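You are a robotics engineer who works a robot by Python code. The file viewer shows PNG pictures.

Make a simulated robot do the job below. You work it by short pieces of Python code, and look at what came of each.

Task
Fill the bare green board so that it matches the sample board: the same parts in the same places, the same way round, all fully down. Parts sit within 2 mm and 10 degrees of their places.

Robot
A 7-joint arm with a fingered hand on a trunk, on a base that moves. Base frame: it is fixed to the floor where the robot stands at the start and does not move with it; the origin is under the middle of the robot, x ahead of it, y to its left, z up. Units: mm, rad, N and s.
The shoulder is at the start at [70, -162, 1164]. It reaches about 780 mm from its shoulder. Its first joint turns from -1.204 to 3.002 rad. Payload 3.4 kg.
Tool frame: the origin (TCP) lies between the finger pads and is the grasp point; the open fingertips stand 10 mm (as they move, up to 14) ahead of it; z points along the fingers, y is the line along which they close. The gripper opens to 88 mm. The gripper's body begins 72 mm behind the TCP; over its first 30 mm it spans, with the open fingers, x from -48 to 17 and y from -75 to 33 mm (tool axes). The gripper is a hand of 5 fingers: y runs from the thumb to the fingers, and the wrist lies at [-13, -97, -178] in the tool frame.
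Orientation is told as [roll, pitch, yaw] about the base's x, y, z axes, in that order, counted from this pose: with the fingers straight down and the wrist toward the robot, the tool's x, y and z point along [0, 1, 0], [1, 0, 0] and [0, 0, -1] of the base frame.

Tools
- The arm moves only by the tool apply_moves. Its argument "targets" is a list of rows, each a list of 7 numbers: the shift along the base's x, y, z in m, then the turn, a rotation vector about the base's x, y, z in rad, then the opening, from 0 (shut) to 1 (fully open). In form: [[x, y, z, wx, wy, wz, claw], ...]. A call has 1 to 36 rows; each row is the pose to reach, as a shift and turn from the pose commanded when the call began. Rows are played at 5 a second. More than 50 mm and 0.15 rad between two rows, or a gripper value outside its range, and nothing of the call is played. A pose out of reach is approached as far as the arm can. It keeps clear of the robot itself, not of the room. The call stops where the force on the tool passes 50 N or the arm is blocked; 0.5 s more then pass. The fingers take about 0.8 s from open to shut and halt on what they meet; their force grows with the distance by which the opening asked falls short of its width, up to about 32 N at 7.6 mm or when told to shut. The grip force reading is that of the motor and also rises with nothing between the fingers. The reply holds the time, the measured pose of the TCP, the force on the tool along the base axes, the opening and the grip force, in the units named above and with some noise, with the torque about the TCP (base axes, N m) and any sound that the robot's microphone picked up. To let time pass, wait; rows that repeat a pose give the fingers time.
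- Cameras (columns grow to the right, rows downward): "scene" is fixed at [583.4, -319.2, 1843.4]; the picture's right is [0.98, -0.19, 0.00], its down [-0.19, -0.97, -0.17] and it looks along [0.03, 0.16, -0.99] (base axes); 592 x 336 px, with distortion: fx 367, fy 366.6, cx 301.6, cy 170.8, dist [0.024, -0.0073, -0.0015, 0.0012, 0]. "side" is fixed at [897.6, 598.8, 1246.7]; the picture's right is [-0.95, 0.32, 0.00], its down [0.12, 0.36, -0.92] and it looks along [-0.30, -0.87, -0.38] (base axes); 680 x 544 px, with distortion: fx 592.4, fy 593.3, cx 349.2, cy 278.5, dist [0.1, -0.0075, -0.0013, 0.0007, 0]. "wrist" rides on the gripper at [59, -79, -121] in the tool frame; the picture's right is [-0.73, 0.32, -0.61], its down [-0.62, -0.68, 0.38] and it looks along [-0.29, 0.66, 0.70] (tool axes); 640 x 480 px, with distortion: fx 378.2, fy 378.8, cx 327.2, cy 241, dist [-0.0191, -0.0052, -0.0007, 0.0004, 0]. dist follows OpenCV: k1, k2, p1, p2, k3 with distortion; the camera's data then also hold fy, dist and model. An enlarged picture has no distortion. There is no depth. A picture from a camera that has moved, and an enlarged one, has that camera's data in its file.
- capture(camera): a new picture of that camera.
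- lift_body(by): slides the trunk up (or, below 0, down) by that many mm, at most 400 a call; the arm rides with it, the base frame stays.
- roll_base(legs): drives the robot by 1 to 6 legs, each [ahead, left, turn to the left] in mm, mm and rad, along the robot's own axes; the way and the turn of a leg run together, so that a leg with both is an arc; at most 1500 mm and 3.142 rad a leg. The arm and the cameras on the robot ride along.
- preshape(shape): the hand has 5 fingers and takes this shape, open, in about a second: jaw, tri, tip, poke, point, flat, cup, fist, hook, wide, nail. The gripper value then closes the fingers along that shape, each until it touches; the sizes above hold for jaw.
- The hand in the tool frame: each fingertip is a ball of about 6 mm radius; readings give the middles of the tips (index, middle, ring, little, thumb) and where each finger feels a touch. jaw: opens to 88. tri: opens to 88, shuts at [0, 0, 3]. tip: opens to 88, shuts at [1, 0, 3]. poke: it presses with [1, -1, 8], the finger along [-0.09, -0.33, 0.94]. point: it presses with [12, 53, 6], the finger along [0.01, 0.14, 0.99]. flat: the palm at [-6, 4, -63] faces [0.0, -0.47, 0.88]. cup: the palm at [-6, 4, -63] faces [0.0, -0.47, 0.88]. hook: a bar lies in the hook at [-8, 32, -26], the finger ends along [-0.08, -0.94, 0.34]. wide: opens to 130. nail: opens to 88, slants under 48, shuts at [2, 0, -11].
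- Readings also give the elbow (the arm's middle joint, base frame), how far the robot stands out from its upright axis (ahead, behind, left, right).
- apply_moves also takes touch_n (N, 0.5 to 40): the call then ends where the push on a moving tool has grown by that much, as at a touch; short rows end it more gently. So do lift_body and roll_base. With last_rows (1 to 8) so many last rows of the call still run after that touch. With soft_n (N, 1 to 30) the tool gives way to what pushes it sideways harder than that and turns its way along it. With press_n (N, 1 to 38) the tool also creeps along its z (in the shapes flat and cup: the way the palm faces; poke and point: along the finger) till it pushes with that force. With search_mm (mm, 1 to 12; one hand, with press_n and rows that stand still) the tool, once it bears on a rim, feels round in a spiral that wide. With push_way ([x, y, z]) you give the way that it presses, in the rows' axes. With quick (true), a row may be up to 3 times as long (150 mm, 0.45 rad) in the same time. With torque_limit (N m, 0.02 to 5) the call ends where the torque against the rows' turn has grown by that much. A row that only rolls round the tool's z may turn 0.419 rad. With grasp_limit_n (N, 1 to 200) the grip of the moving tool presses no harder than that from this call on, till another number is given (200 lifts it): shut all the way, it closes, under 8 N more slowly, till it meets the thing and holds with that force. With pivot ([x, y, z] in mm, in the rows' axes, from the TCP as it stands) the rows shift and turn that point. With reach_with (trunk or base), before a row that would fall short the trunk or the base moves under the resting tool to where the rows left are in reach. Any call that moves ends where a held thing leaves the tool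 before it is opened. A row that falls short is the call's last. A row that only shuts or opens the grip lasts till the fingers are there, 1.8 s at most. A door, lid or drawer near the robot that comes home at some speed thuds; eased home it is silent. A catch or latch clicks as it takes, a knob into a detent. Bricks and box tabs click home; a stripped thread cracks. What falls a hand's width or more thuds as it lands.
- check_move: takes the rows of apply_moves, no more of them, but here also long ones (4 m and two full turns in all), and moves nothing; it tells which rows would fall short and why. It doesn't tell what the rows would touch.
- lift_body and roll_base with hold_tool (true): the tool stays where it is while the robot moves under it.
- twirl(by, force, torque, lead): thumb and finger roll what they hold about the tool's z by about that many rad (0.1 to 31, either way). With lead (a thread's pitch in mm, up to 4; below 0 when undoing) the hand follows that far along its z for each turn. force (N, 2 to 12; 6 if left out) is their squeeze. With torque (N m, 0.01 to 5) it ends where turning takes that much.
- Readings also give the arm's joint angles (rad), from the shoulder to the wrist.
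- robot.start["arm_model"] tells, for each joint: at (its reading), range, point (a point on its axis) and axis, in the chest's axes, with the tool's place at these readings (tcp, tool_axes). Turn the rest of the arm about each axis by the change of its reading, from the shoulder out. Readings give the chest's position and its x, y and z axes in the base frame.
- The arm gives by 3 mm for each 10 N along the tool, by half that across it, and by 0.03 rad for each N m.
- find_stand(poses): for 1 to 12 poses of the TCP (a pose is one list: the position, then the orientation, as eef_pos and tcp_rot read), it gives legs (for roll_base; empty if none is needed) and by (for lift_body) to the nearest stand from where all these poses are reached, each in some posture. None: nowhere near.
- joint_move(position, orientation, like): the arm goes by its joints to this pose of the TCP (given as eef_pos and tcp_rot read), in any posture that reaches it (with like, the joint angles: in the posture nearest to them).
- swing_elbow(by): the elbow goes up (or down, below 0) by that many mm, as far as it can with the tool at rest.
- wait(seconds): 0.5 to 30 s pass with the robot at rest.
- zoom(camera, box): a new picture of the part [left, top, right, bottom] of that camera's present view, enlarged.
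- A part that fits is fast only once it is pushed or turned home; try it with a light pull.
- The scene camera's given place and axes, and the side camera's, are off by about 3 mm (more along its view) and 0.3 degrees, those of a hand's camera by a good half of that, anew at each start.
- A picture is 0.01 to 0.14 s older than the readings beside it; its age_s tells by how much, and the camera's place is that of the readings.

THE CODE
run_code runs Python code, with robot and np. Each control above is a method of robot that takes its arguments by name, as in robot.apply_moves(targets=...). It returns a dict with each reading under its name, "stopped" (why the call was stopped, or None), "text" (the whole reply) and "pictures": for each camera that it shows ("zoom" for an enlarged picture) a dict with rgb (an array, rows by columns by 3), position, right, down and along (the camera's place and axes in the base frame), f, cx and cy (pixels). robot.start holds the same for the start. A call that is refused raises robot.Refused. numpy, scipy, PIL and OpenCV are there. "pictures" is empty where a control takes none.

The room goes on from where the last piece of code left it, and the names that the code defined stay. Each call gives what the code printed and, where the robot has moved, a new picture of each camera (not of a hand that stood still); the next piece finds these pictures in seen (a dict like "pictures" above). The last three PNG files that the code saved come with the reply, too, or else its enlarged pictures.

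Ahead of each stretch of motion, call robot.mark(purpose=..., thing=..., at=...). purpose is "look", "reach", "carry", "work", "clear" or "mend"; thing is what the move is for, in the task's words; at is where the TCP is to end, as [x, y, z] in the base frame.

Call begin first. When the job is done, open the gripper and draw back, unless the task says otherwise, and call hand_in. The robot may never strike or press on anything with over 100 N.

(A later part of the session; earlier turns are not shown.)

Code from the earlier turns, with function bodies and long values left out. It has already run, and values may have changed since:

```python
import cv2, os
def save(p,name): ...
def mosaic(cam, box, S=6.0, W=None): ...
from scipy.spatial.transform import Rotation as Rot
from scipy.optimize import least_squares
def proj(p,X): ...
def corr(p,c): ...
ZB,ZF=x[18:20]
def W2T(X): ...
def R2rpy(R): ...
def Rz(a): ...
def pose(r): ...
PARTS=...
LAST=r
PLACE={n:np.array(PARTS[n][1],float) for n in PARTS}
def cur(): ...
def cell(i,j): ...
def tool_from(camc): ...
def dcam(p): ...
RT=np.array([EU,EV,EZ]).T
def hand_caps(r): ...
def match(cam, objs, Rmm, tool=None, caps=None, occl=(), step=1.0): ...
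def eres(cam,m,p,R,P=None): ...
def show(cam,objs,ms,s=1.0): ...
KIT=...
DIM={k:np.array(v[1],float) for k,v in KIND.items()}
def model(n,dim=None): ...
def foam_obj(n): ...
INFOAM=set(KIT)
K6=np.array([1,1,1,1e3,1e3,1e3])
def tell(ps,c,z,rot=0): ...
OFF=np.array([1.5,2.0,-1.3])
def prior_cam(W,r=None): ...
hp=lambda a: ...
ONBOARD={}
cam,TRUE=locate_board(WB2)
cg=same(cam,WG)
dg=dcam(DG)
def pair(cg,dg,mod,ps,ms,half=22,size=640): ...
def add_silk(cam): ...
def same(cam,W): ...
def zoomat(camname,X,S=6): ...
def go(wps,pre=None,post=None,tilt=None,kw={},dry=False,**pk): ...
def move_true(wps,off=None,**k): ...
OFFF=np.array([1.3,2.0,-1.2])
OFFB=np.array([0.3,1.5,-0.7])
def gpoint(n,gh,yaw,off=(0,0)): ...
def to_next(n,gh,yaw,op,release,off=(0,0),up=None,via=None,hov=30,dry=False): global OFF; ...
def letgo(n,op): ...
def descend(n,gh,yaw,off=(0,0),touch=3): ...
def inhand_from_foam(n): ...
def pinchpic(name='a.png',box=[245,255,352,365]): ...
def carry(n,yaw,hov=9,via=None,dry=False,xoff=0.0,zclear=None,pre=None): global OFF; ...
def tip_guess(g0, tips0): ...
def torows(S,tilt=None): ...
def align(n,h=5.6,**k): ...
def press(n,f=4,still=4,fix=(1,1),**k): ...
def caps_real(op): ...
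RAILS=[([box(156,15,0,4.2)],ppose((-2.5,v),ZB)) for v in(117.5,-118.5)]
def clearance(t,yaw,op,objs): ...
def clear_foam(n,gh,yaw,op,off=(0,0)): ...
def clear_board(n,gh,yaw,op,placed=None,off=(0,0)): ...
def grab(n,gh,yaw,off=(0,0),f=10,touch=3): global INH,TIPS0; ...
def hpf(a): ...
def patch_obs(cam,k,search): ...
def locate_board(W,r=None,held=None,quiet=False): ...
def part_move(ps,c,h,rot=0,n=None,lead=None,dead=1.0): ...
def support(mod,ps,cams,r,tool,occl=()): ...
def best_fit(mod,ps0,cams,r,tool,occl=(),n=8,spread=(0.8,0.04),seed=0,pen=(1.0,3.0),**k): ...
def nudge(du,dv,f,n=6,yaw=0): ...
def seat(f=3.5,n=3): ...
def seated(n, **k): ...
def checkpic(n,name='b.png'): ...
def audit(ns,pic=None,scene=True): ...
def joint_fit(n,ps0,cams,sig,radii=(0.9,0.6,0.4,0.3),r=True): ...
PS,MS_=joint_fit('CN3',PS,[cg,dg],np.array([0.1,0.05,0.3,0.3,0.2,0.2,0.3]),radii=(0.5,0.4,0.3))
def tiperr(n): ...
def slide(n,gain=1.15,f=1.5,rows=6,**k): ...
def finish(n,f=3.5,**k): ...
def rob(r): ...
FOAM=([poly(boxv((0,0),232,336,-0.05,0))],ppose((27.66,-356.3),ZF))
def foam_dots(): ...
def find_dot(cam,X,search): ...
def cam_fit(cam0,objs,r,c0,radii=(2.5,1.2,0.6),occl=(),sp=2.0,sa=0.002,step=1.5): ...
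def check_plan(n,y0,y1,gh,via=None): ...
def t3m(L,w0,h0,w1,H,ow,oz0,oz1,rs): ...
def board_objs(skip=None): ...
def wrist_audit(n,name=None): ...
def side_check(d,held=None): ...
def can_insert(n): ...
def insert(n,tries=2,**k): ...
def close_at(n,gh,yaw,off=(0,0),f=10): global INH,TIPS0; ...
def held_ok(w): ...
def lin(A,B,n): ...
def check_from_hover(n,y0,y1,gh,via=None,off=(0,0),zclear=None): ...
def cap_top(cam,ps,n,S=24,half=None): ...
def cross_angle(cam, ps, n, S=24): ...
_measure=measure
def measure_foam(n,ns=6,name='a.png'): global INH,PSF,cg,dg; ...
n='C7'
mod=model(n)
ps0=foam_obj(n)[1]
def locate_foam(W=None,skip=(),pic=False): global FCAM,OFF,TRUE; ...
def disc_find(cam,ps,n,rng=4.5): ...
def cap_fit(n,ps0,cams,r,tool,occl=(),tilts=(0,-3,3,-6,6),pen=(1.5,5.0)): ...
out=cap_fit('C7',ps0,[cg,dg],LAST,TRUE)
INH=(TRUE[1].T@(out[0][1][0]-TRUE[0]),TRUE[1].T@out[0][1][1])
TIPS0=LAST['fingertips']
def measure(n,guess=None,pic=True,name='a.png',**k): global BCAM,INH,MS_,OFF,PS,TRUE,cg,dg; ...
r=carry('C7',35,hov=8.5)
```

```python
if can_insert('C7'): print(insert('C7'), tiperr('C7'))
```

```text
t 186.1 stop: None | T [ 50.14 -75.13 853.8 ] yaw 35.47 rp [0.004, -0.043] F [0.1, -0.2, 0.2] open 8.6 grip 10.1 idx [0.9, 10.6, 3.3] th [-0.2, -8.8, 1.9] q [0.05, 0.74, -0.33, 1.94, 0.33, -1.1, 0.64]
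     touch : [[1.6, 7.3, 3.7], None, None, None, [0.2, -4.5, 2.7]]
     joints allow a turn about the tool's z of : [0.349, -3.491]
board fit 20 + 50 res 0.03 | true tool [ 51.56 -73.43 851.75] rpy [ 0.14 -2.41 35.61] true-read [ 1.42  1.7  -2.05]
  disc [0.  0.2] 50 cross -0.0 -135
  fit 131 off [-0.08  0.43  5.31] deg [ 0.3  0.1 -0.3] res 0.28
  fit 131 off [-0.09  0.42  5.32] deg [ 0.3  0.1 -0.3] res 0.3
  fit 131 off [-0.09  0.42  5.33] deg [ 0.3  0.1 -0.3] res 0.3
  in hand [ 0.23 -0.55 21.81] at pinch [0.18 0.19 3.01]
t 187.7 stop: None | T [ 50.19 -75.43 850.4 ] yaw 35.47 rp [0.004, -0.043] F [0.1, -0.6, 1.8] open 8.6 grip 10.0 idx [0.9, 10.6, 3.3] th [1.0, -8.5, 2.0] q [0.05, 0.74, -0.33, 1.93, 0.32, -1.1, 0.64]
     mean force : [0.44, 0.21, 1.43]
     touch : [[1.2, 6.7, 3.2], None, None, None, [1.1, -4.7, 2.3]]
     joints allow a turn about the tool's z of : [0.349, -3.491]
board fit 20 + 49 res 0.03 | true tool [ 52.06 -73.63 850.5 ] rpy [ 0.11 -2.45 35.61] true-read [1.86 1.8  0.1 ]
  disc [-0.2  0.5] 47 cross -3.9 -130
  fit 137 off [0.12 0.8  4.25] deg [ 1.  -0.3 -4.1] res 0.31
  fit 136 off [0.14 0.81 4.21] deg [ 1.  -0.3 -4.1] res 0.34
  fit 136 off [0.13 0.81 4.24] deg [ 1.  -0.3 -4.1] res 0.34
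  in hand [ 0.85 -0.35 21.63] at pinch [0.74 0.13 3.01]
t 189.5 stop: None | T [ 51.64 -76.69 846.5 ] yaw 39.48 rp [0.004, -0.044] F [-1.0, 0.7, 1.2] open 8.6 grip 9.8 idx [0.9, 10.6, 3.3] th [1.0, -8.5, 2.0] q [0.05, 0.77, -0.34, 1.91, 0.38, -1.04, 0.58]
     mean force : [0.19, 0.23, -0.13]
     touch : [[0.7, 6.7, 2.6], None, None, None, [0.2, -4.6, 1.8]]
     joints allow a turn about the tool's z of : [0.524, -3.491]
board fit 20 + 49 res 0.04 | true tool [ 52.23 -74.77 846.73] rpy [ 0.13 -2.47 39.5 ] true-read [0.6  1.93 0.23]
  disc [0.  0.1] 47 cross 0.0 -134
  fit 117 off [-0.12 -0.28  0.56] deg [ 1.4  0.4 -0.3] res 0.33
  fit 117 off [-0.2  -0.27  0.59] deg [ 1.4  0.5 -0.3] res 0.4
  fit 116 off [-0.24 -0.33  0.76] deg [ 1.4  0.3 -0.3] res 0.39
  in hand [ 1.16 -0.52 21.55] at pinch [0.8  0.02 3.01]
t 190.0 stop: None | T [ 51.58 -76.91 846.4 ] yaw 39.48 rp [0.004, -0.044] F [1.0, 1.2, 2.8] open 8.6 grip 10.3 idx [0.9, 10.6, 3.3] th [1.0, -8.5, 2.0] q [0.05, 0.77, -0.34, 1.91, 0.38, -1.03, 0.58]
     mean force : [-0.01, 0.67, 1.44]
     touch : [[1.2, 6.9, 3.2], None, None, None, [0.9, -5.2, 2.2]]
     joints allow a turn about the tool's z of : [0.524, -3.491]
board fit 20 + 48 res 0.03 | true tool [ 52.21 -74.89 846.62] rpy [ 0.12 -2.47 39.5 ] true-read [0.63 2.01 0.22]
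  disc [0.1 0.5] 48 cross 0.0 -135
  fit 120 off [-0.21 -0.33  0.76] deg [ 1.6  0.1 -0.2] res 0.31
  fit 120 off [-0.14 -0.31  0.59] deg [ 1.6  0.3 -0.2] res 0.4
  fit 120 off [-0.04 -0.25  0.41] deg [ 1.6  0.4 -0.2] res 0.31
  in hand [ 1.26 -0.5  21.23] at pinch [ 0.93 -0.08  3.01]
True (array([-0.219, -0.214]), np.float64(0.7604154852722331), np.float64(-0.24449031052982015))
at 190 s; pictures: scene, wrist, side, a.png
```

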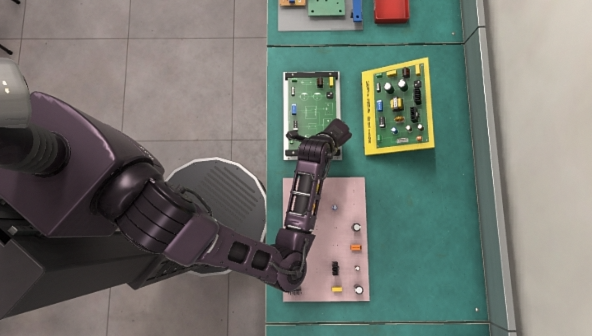

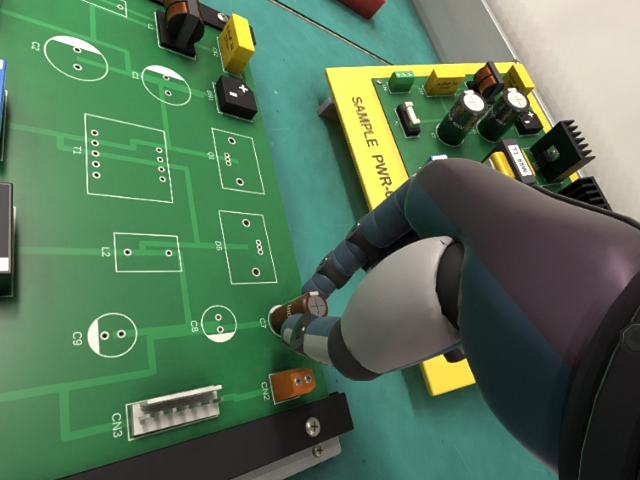

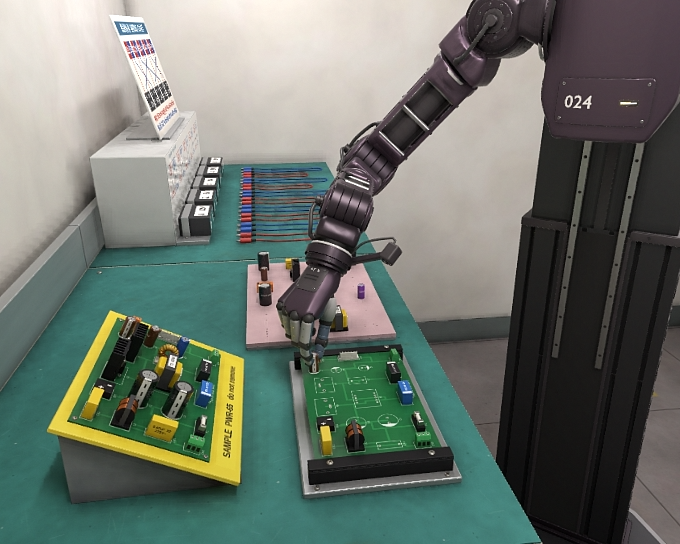

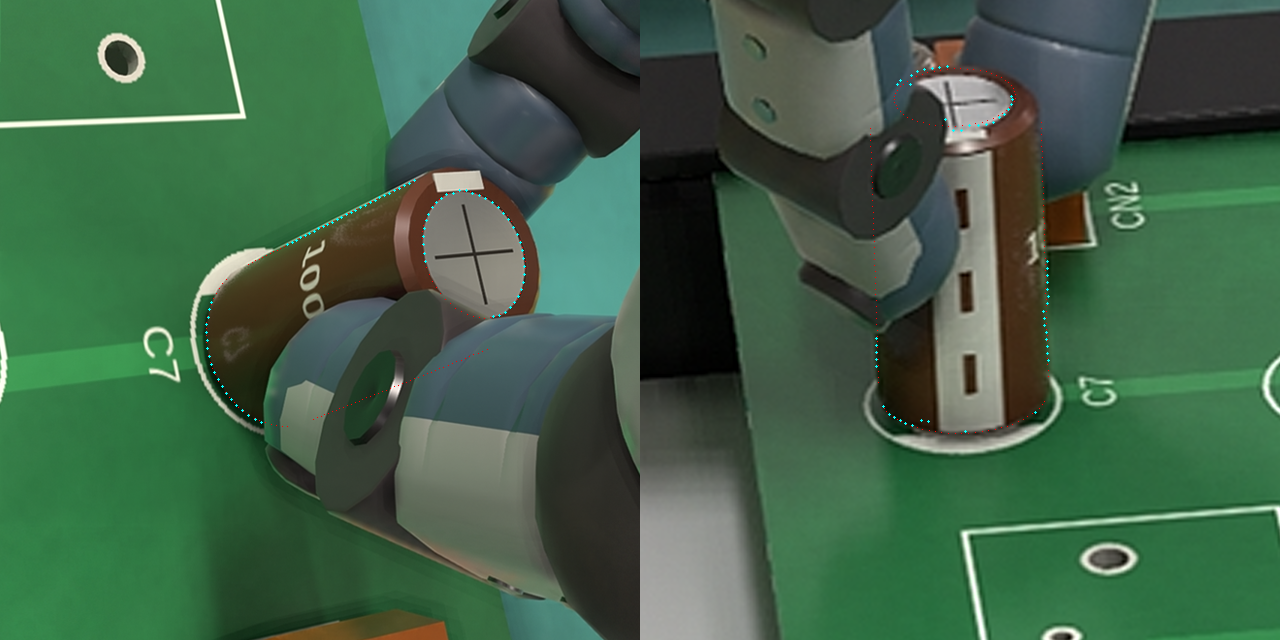

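```python
print(check_plan('C8',-38,52,20.5), clear_foam('C8',20.5,-38,24), clear_board('C8',19.5,52,20,placed=list(ONBOARD)+['C7']))
if 'every row' in check_plan('C8',-38,52,20.5):
    letgo('C7',19)
    r=to_next('C8',20.5,-38,24,19)
    if r: print(check_from_hover('C8',-38,52,20.5)); audit(['C7','L1','CX2'],'a.png')
```

```text
every row is in reach
fingertips at the last pose, as now be [(17.6, 'C1'), (20.0, 'D5'), (31.9, 'RO')] [(4.6, 'CN3'), (14.7, 'C7'), (21.4, 'CN2')]
t 192.2 stop: None | T [ 50.59 -75.97 846.4 ] yaw 39.48 rp [0.004, -0.04] F [0.7, -0.8, -0.1] open 18.5 grip 0.1 idx [-0.2, 16.4, 4.1] th [0.3, -15.4, 2.0] q [0.05, 0.77, -0.34, 1.91, 0.38, -1.03, 0.58]
     mean force : [0.07, 0.34, 0.35]
     joints allow a turn about the tool's z of : [0.524, -3.491]
14 rows
t 195.9 stop: None | T [ 111.24 -439.88  865.8 ] yaw -37.59 rp [0.0, 0.0] F [0.3, -0.3, 0.3] open 22.4 grip 0.0 idx [-0.7, 17.2, 4.2] th [-0.5, -18.7, 2.2] q [-0.74, 0.66, 0.66, 1.97, 0.27, -1.32, 1.23]
     joints allow a turn about the tool's z of : [0.175, -0.873]
foam fit [ 0.56 -2.41  0.32 -2.92  1.78  2.33] res 0.26 (400, 2) [418, 418, 418, 419, 419, 424] | true tool [ 113.57 -438.43  865.14] rpy [ -0.19  -0.02 -37.45] true-read [ 2.33  1.45 -0.66]
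(19, 'every row is in reach\nfingerti')
C7 off [-0.14 -0.32  0.05] deg [ 0.3 -0.4 -0. ] score 272 sd [0.03 0.07 0.05]
L1 off [-0.17  0.21  0.17] deg [-0.2 -0.3  1.3] score 481 sd [0.02 0.06 0.06]
CX2 off [-0.07  0.28  0.37] deg [ 0.2 -0.5 -0.4] score 311 sd [0.04 0.07 0.06]
at 196 s; pictures: scene, wrist, side, f.png, a.png
```

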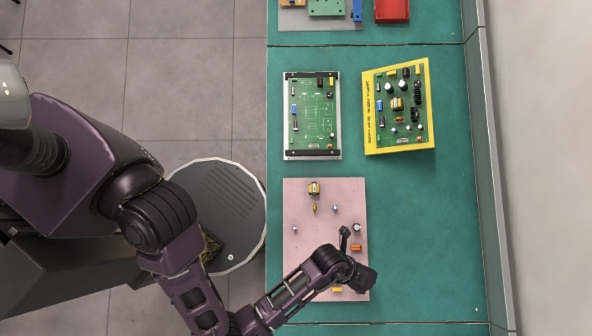

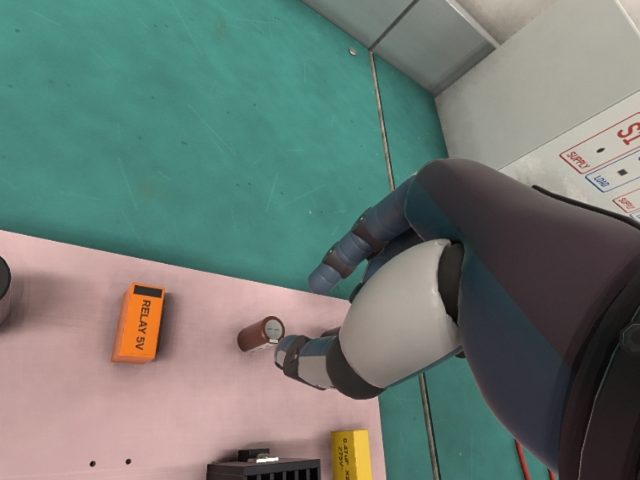

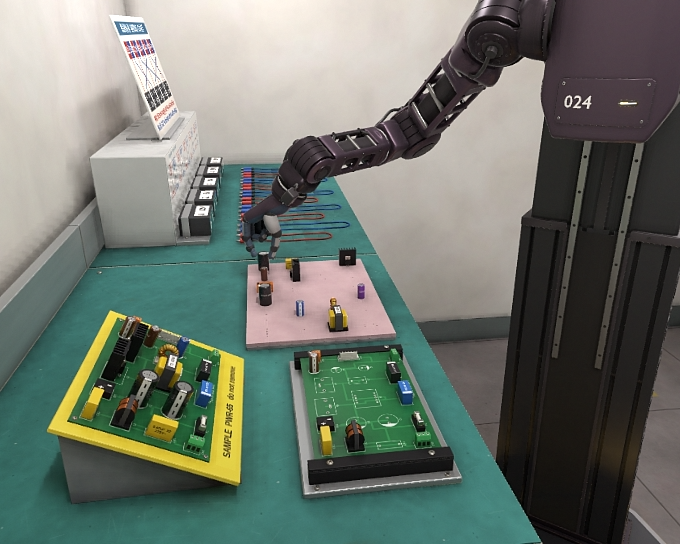

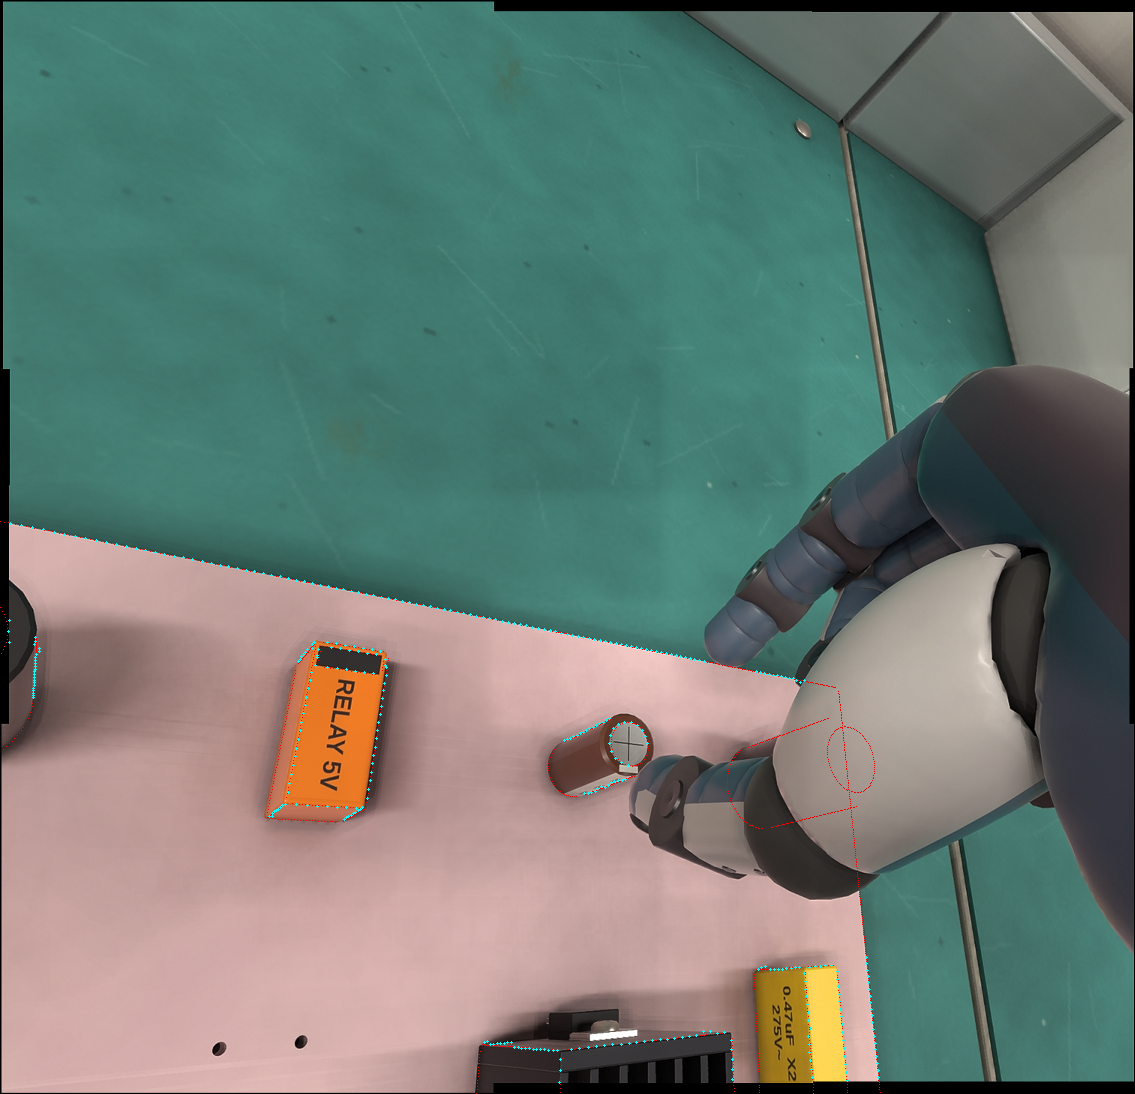

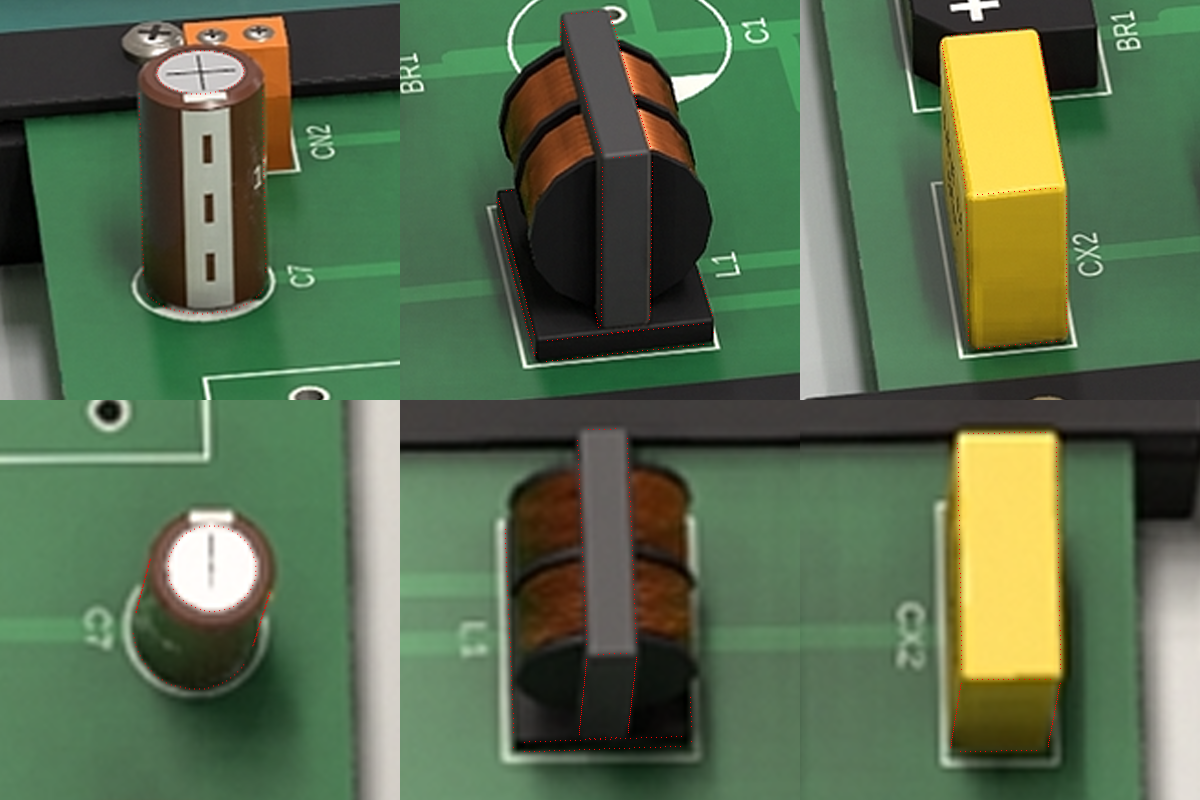

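```python
def cap_in_foam(n):
    global INH,TIPS0,cg,dg
    locate_foam(skip=(n,)); ps0=foam_obj(n)[1]; cg=same(FCAM,mosaic('wrist',[235,240,362,385],S=6)); dg=dcam(zoomat('side',ps0[0]+[0,0,10]))
    out=cap_fit(n,ps0,[cg,dg],LAST,TRUE,occl=[foam_obj(k) for k in INFOAM if k!=n]); o=out[0]
    e,a=tell(o[1],cell(*KIT[n][1]),ZF,0); INH=(TRUE[1].T@(o[1][0]-TRUE[0]),TRUE[1].T@o[1][1]); TIPS0=LAST['fingertips']
    print(round(o[0]),e.round(2),a.round(1),round(o[4],2),'in hand',INH[0].round(2),'at pinch',(INH[0]+INH[1]@[0,0,INH[0][2]-3]).round(2)); save(pair(cg,dg,model(n),o[1],o[2],half=max(24,PARTS[n][3]*0.95)),'a.png')
ok=grab('C8',20.5,-38); print(ok, held_ok(12.8), LAST.get('touch'), INH[0])
if ok: cap_in_foam('C8')
```

```text
5 rows
t 197.6 stop: None | T [ 109.1  -438.13  834.8 ] yaw -37.93 rp [0.0, -0.001] F [0.1, 0.2, 0.5] open 22.4 grip 0.0 idx [-0.7, 17.2, 4.2] th [-0.5, -18.7, 2.2] q [-0.69, 0.62, 0.58, 1.89, 0.2, -1.25, 1.25]
     joints allow a turn about the tool's z of : [0.175, -0.873]
foam fit [ 0.03 -0.72 -0.53 -0.03 -0.3   0.67] res 0.4 (355, 2) [379, 379, 379, 379, 379, 319] | true tool [ 111.68 -437.36  833.62] rpy [  0.01  -0.07 -37.89] true-read [ 2.59  0.77 -1.18]
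grasp error in tool axes [-0.02 -0.38  1.04]
t 199.2 stop: None | T [ 109.26 -438.5   834.9 ] yaw -37.93 rp [0.0, -0.001] F [0.9, -0.5, 0.6] open 9.2 grip 10.1 idx [2.6, 9.5, 2.3] th [1.1, -11.2, 2.8] q [-0.69, 0.62, 0.58, 1.89, 0.2, -1.25, 1.25]
     mean force : [0.41, -0.23, 0.2]
     touch : [[1.7, 4.7, 3.9], None, None, None, [0.1, -7.3, 2.2]]
     joints allow a turn about the tool's z of : [0.175, -0.873]
True True [[1.7, 4.7, 3.9], None, None, None, [0.1, -7.3, 2.2]] [ 0.013 -0.052 22.461]
foam fit [-0.14  0.09 -0.08 -0.51 -0.67  0.19] res 0.45 (316, 2) [340, 340, 340, 340, 340, 281] | true tool [ 111.81 -437.7   833.71] rpy [  0.    -0.11 -37.92] true-read [ 2.54  0.8  -1.19]
  disc [-0.7  0.9] 53 cross 11.7 -107
155 [-0.6   0.69  1.19] [-2.6 -1.2 11.7] 0.49 in hand [ 0.6  -1.19 21.36] at pinch [ 1.06 -1.94  3.02]
at 199 s; pictures: scene, wrist, side, a.png
```

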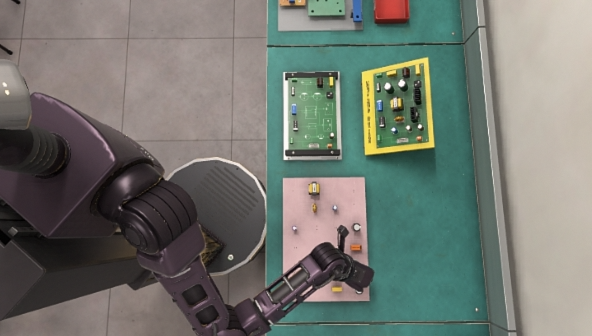

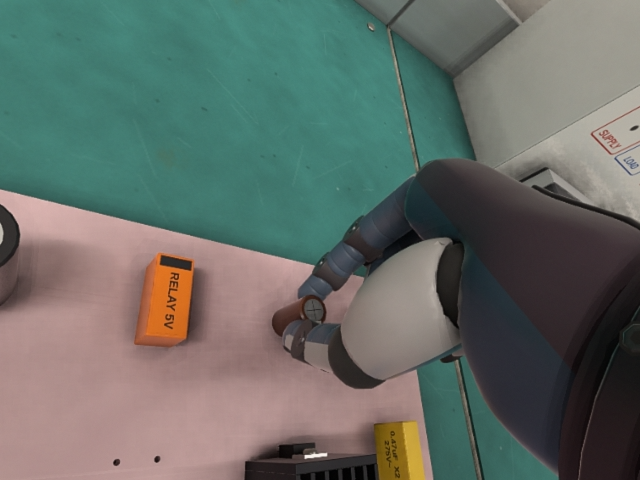

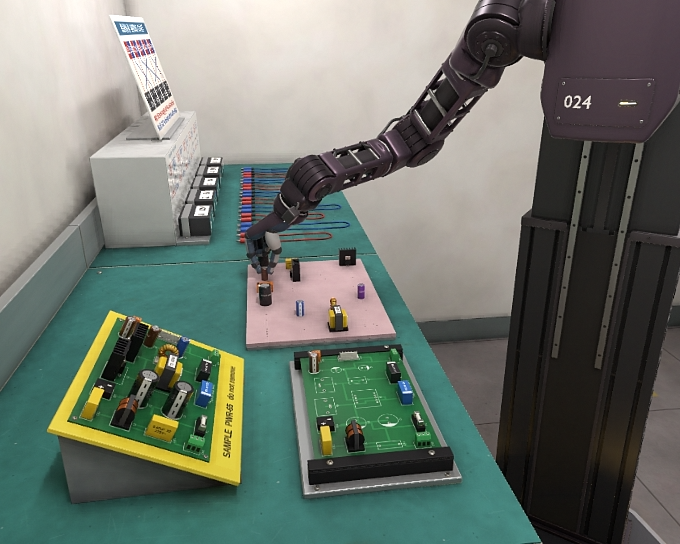

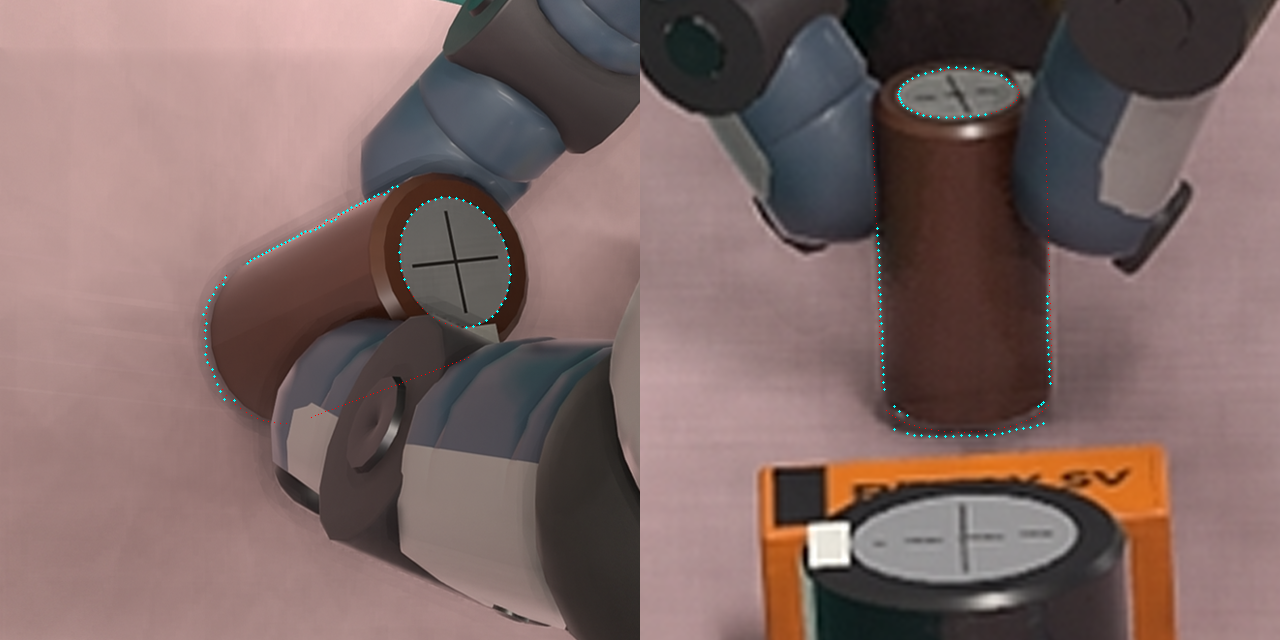

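```python
r=carry('C8',41,hov=8.5)
if r: measure('C8',tip_guess(INH,TIPS0)); print(tiperr('C8'))
```

```text
16 rows
t 202.9 stop: None | T [ 22.61 -72.85 854.2 ] yaw 40.91 rp [-0.003, 0.0] F [0.3, 0.1, -0.1] open 8.5 grip 10.0 idx [2.6, 9.5, 2.3] th [2.5, -11.4, 2.1] q [0.06, 0.77, -0.38, 2.0, 0.38, -1.14, 0.61]
     touch : [[3.0, 5.8, 2.9], None, None, None, [1.9, -6.8, 2.2]]
     joints allow a turn about the tool's z of : [0.349, -3.665]
board fit 19 + 58 res 0.03 | true tool [ 24.42 -71.93 853.64] rpy [-0.11  0.01 41.  ] true-read [ 1.82  0.93 -0.56]
  disc [0.5 0.7] 74 cross -2.6 -140
  fit 126 off [-0.06  0.38  7.28] deg [ 2.  -0.9 -5.9] res 0.43
  fit 126 off [-0.1   0.35  7.34] deg [ 2.  -0.9 -6.4] res 0.51
  fit 126 off [-0.1   0.35  7.34] deg [ 2.  -0.9 -6.4] res 0.52
  in hand [ 2.77 -1.04 21.73] at pinch [ 2.58 -1.75  3.01]
(array([0.014, 0.523]), np.float64(7.282733499707433), np.float64(-5.899122177579325))
at 203 s; pictures: scene, wrist, side, a.png
```

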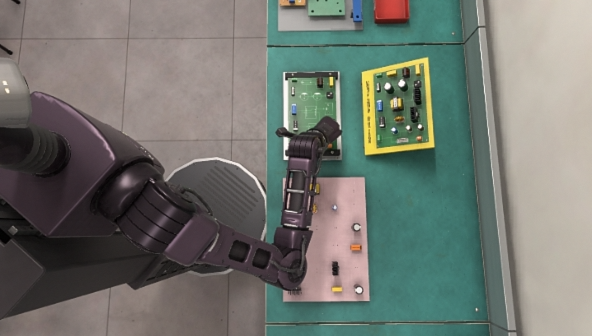

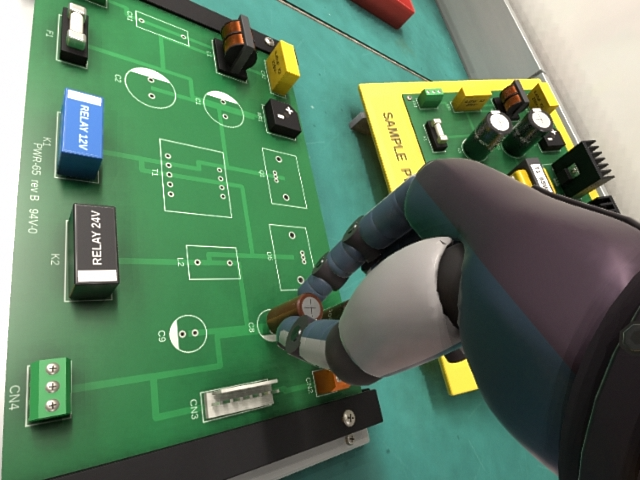

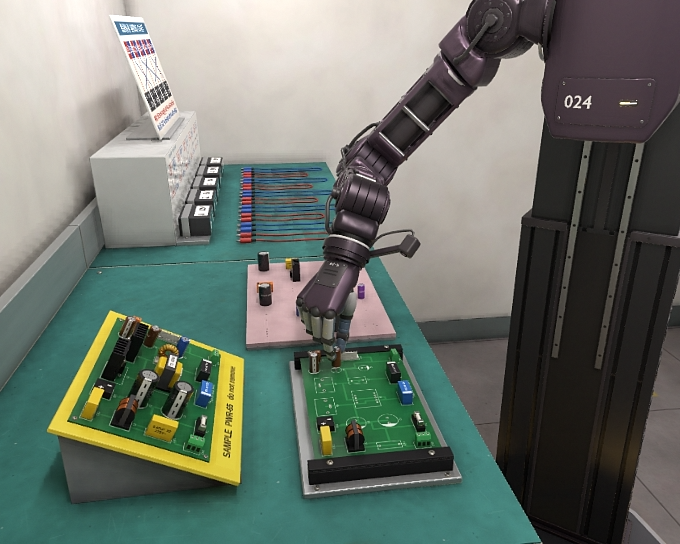

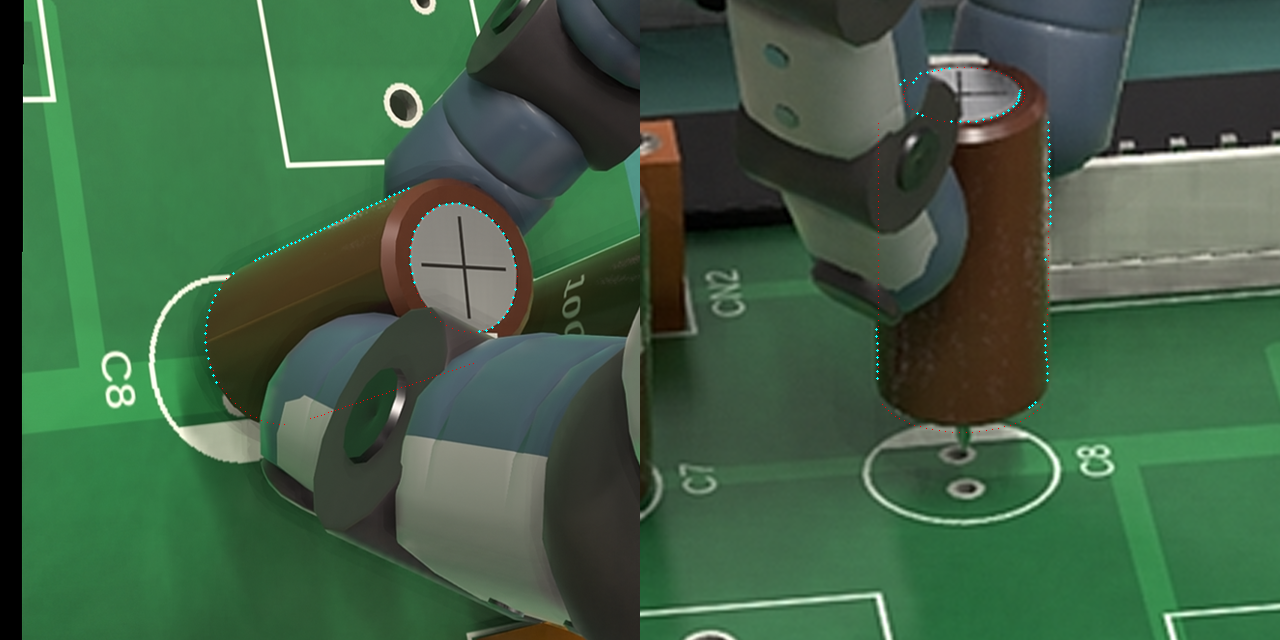

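```python
if can_insert('C8'): print(insert('C8'), tiperr('C8'))
```

```text
t 204.6 stop: None | T [ 24.09 -74.32 853.7 ] yaw 46.35 rp [-0.005, 0.034] F [0.0, -0.5, 0.6] open 8.5 grip 10.2 idx [2.6, 9.5, 2.3] th [2.5, -11.4, 2.1] q [0.1, 0.8, -0.41, 1.96, 0.48, -1.11, 0.51]
     touch : [[3.6, 4.9, 3.1], None, None, None, [1.8, -6.7, 2.2]]
     joints allow a turn about the tool's z of : [0.349, -3.316]
board fit 19 + 56 res 0.02 | true tool [ 23.83 -71.57 851.69] rpy [-0.34  1.96 46.42] true-read [-0.26  2.74 -2.01]
  disc [ 0.1 -0. ] 75 cross -0.0 -142
  fit 131 off [-1.19 -0.28  5.27] deg [-0.   0.5 -0.5] res 0.43
  fit 129 off [-1.13 -0.23  5.1 ] deg [ 0.   0.7 -0.5] res 0.49
  fit 129 off [-1.13 -0.23  5.1 ] deg [ 0.   0.7 -0.5] res 0.47
  in hand [ 2.84 -1.17 21.83] at pinch [ 2.59 -1.72  3.01]
t 206.5 stop: None | T [ 24.15 -72.98 848.8 ] yaw 46.35 rp [-0.005, 0.034] F [0.6, 0.6, -0.4] open 8.5 grip 10.1 idx [2.6, 9.5, 2.3] th [2.5, -11.4, 2.1] q [0.1, 0.8, -0.42, 1.95, 0.47, -1.1, 0.51]
     mean force : [-0.05, 0.02, -0.15]
     touch : [[2.9, 5.9, 3.2], None, None, None, [2.0, -6.8, 2.0]]
     joints allow a turn about the tool's z of : [0.349, -3.316]
board fit 19 + 55 res 0.03 | true tool [ 24.8  -71.31 848.11] rpy [-0.33  1.96 46.42] true-read [ 0.65  1.67 -0.69]
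  disc [-0.1 -0.4] 76 cross 1.5 -143
  fit 139 off [-0.08 -0.13  1.94] deg [0.3 0.5 1. ] res 0.42
  fit 138 off [-0.07 -0.13  1.92] deg [0.3 0.5 1. ] res 0.44
  fit 138 off [-0.08 -0.13  1.93] deg [0.3 0.5 1. ] res 0.43
  in hand [ 2.66 -1.2  21.58] at pinch [ 2.37 -1.82  3.01]
t 207.3 stop: None | T [ 23.15 -73.06 847.5 ] yaw 46.29 rp [-0.006, 0.03] F [0.4, 0.9, 2.7] open 8.6 grip 10.3 idx [2.6, 9.5, 2.3] th [2.5, -11.4, 2.1] q [0.1, 0.79, -0.42, 1.94, 0.47, -1.09, 0.51]
     mean force : [0.31, 0.24, 1.08]
     touch : [[2.9, 6.1, 4.1], None, None, None, [2.1, -6.2, 2.4]]
     joints allow a turn about the tool's z of : [0.524, -3.316]
board fit 19 + 53 res 0.03 | true tool [ 24.55 -70.82 846.05] rpy [-0.33  1.79 46.44] true-read [ 1.4   2.24 -1.45]
  disc [ 0.1 -0.5] 80 cross 0.0 -148
  fit 114 off [0.23 0.56 0.08] deg [ 0.6 -0.4  1. ] res 0.31
  fit 112 off [0.21 0.56 0.01] deg [ 0.6 -0.2  1. ] res 0.3
  fit 112 off [0.18 0.55 0.04] deg [ 0.5 -0.1  1. ] res 0.3
  in hand [ 2.3  -0.78 21.36] at pinch [ 2.18 -1.58  3.02]
True (array([0.26 , 0.607]), np.float64(0.08007348982448548), np.float64(1.024558019813264))
at 207 s; pictures: scene, wrist, side, a.png
```

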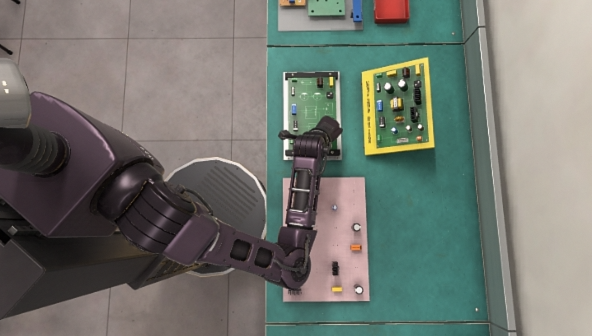

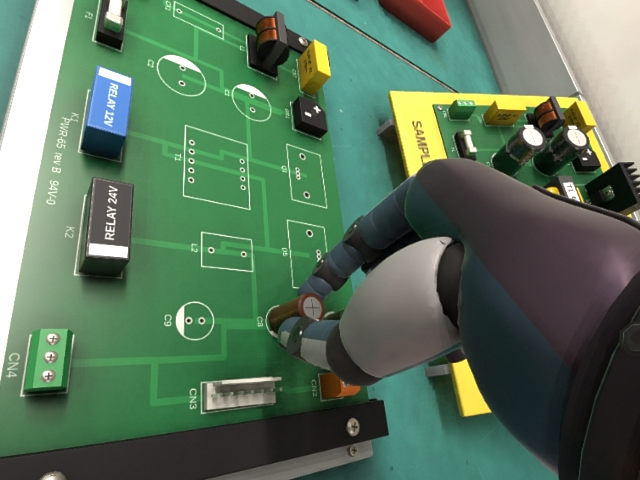

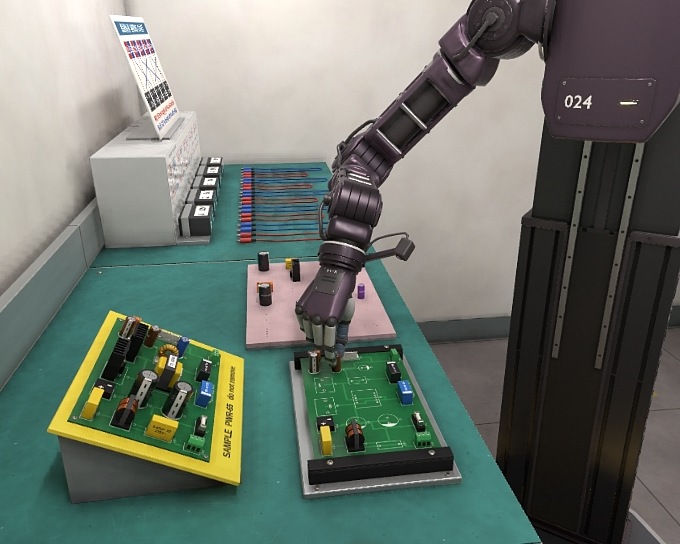

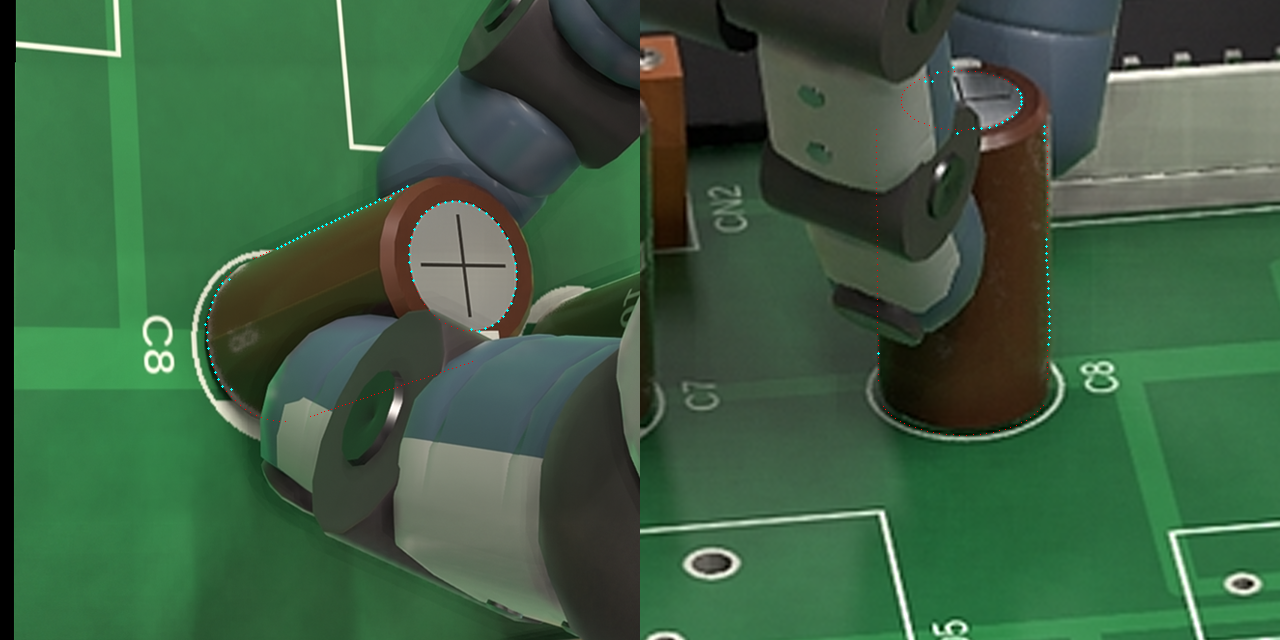

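```python
for y in(-40,-35,-30,-20): print(y,check_plan('C9',y,y+90,20.5)[:60])
Yg=next((y for y in(-35,-30,-20) if 'every row' in check_plan('C9',y,y+90,20.5)),None); print(Yg)
if Yg is not None:
    letgo('C8',19)
    r=to_next('C9',20.5,Yg,24,19)
    if r: print(check_from_hover('C9',Yg,Yg+90,20.5))
```

```text
-40 row 5, 6 (row 5: joint 3, 6 at its end (1 is at the shoulder
-35 row 5 (row 5: joint 3, 6 at its end (1 is at the shoulder); 
-30 every row is in reach
fingertips at the last pose, as now be
-20 every row is in reach
fingertips at the last pose, as now be
-30
t 208.7 stop: None | T [ 24.04 -72.9  845.1 ] yaw 46.29 rp [-0.005, 0.033] F [0.5, -0.3, 0.6] open 19.7 grip 0.1 idx [-0.4, 14.6, 2.4] th [0.3, -15.7, 1.9] q [0.09, 0.79, -0.42, 1.94, 0.47, -1.09, 0.51]
     mean force : [0.25, 0.0, 1.56]
     joints allow a turn about the tool's z of : [0.524, -3.316]
14 rows
t 212.1 stop: None | T [  56.63 -276.34  865.  ] yaw -29.56 rp [0.002, 0.002] F [1.1, 0.3, 0.3] open 22.7 grip 0.1 idx [-0.2, 16.7, 3.6] th [-0.4, -18.4, 1.7] q [1.1, 1.41, -1.97, 2.2, 0.41, -1.42, 2.44]
     joints allow a turn about the tool's z of : [0.524, -1.396]
foam fit [-0.65 -1.73  1.1  -2.01  2.5   1.22] res 0.36 (327, 13) [483, 483] | true tool [  57.44 -276.38  864.98] rpy [ -0.06   0.18 -29.5 ] true-read [ 0.81 -0.04 -0.02]
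(19, 'every row is in reach\nfingerti')
at 212 s; pictures: scene, wrist, side, f.png
```

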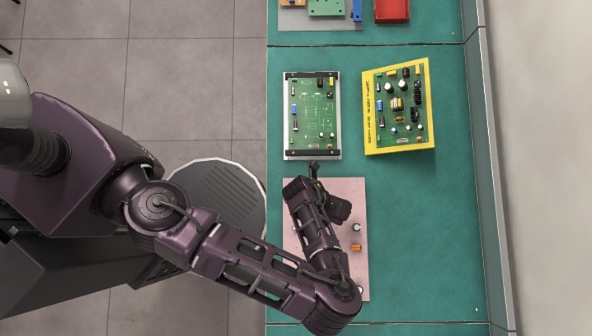

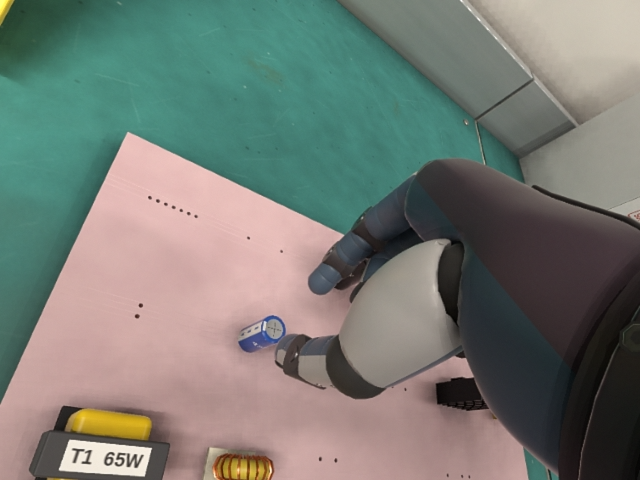

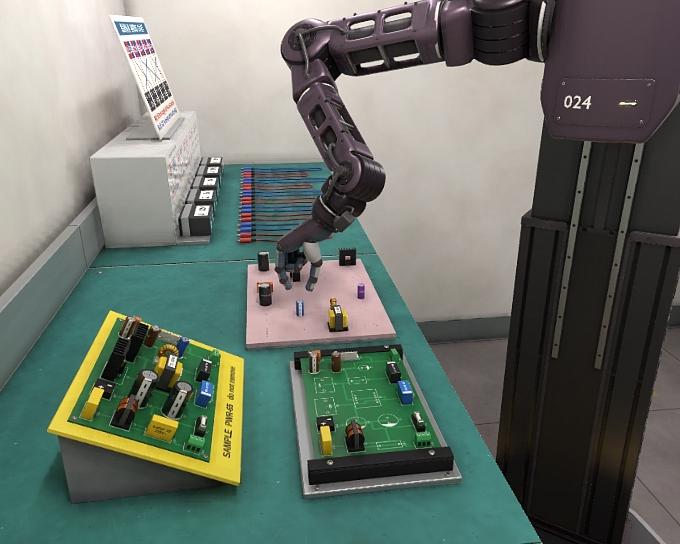

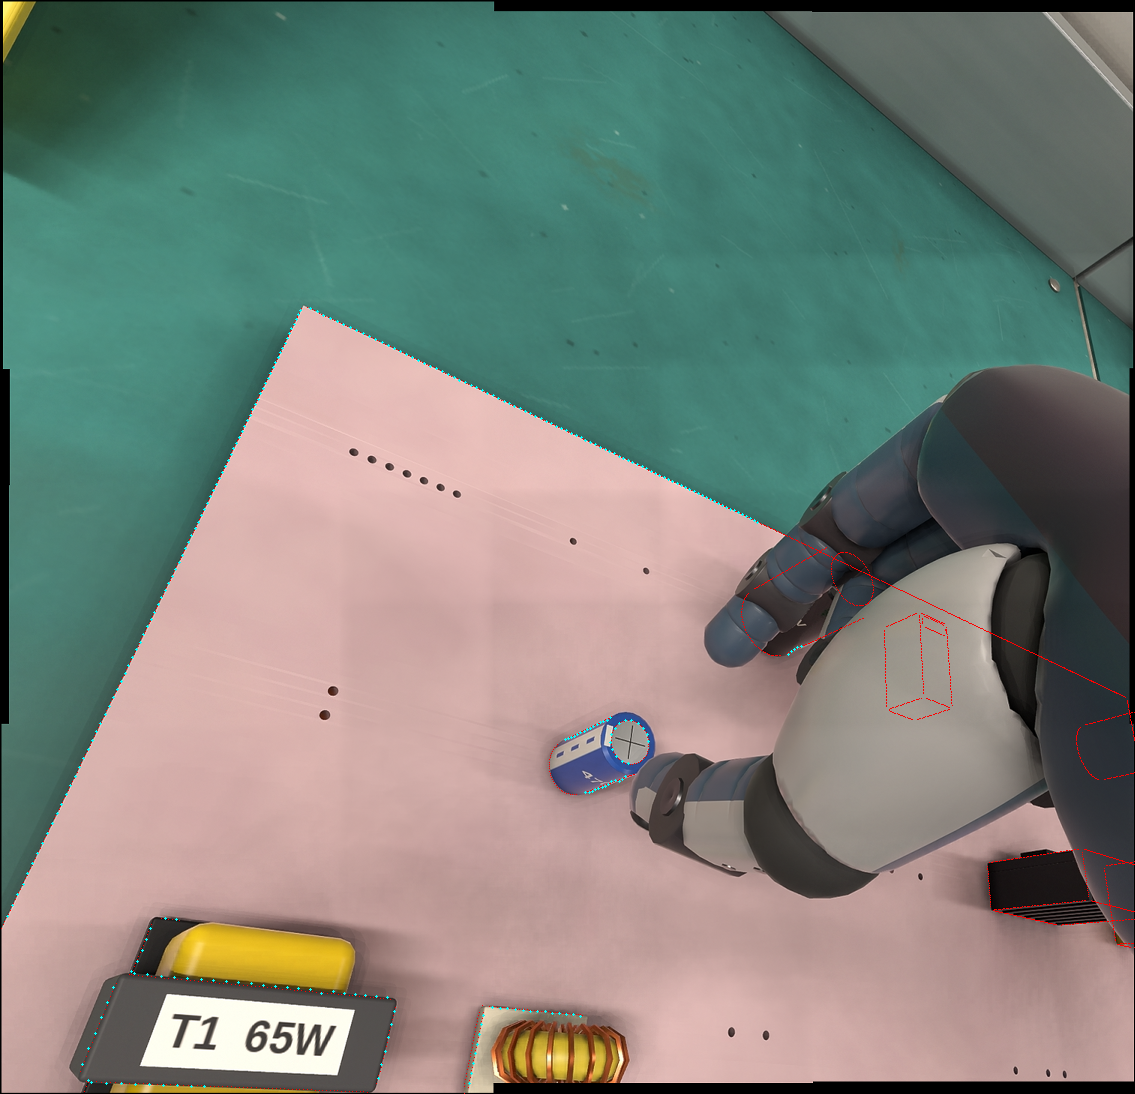

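```python
ok=grab('C9',20.5,Yg); print(ok, held_ok(12.8), LAST.get('touch'), INH[0])
if ok: cap_in_foam('C9')
```

```text
5 rows
t 213.8 stop: None | T [  54.13 -275.98  835.  ] yaw -29.97 rp [-0.001, 0.004] F [0.7, -1.3, 0.0] open 22.7 grip 0.1 idx [-0.2, 16.7, 3.6] th [-0.4, -18.4, 1.7] q [1.1, 1.33, -2.06, 2.12, 0.38, -1.38, 2.52]
     joints allow a turn about the tool's z of : [0.524, -6.283]
foam fit [0.9  0.82 0.06 0.63 0.67 1.05] res 0.35 (306, 13) [462, 462] | true tool [  55.68 -274.93  834.96] rpy [ -0.05   0.28 -29.91] true-read [ 1.54  1.05 -0.04]
grasp error in tool axes [ 0.38 -0.53 -0.29]
t 215.2 stop: None | T [  54.18 -276.27  835.1 ] yaw -29.97 rp [-0.003, 0.004] F [0.5, -0.5, -0.1] open 9.2 grip 10.4 idx [2.4, 9.3, 3.5] th [-1.6, -11.5, 2.0] q [1.1, 1.33, -2.06, 2.12, 0.38, -1.38, 2.52]
     mean force : [0.26, 0.09, 0.11]
     touch : [[1.5, 6.8, 2.6], None, None, None, [-0.8, -7.1, 1.3]]
     joints allow a turn about the tool's z of : [0.524, -6.283]
True True [[1.5, 6.8, 2.6], None, None, None, [-0.8, -7.1, 1.3]] [-0.359  0.246 23.795]
foam fit [-0.27 -0.22  0.17  1.37 -0.82  0.59] res 0.26 (268, 13) [424, 424] | true tool [  55.62 -275.27  835.14] rpy [ -0.08   0.23 -29.93] true-read [1.44 1.   0.04]
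  disc [-0.6  0.4] 34 cross 9.4 -112
178 [-0.08  0.13  0.54] [-1.1 -2.2  9.4] 0.27 in hand [ 0.09  0.04 23.43] at pinch [ 0.09 -0.92  3.02]
at 215 s; pictures: scene, wrist, side, a.png
```

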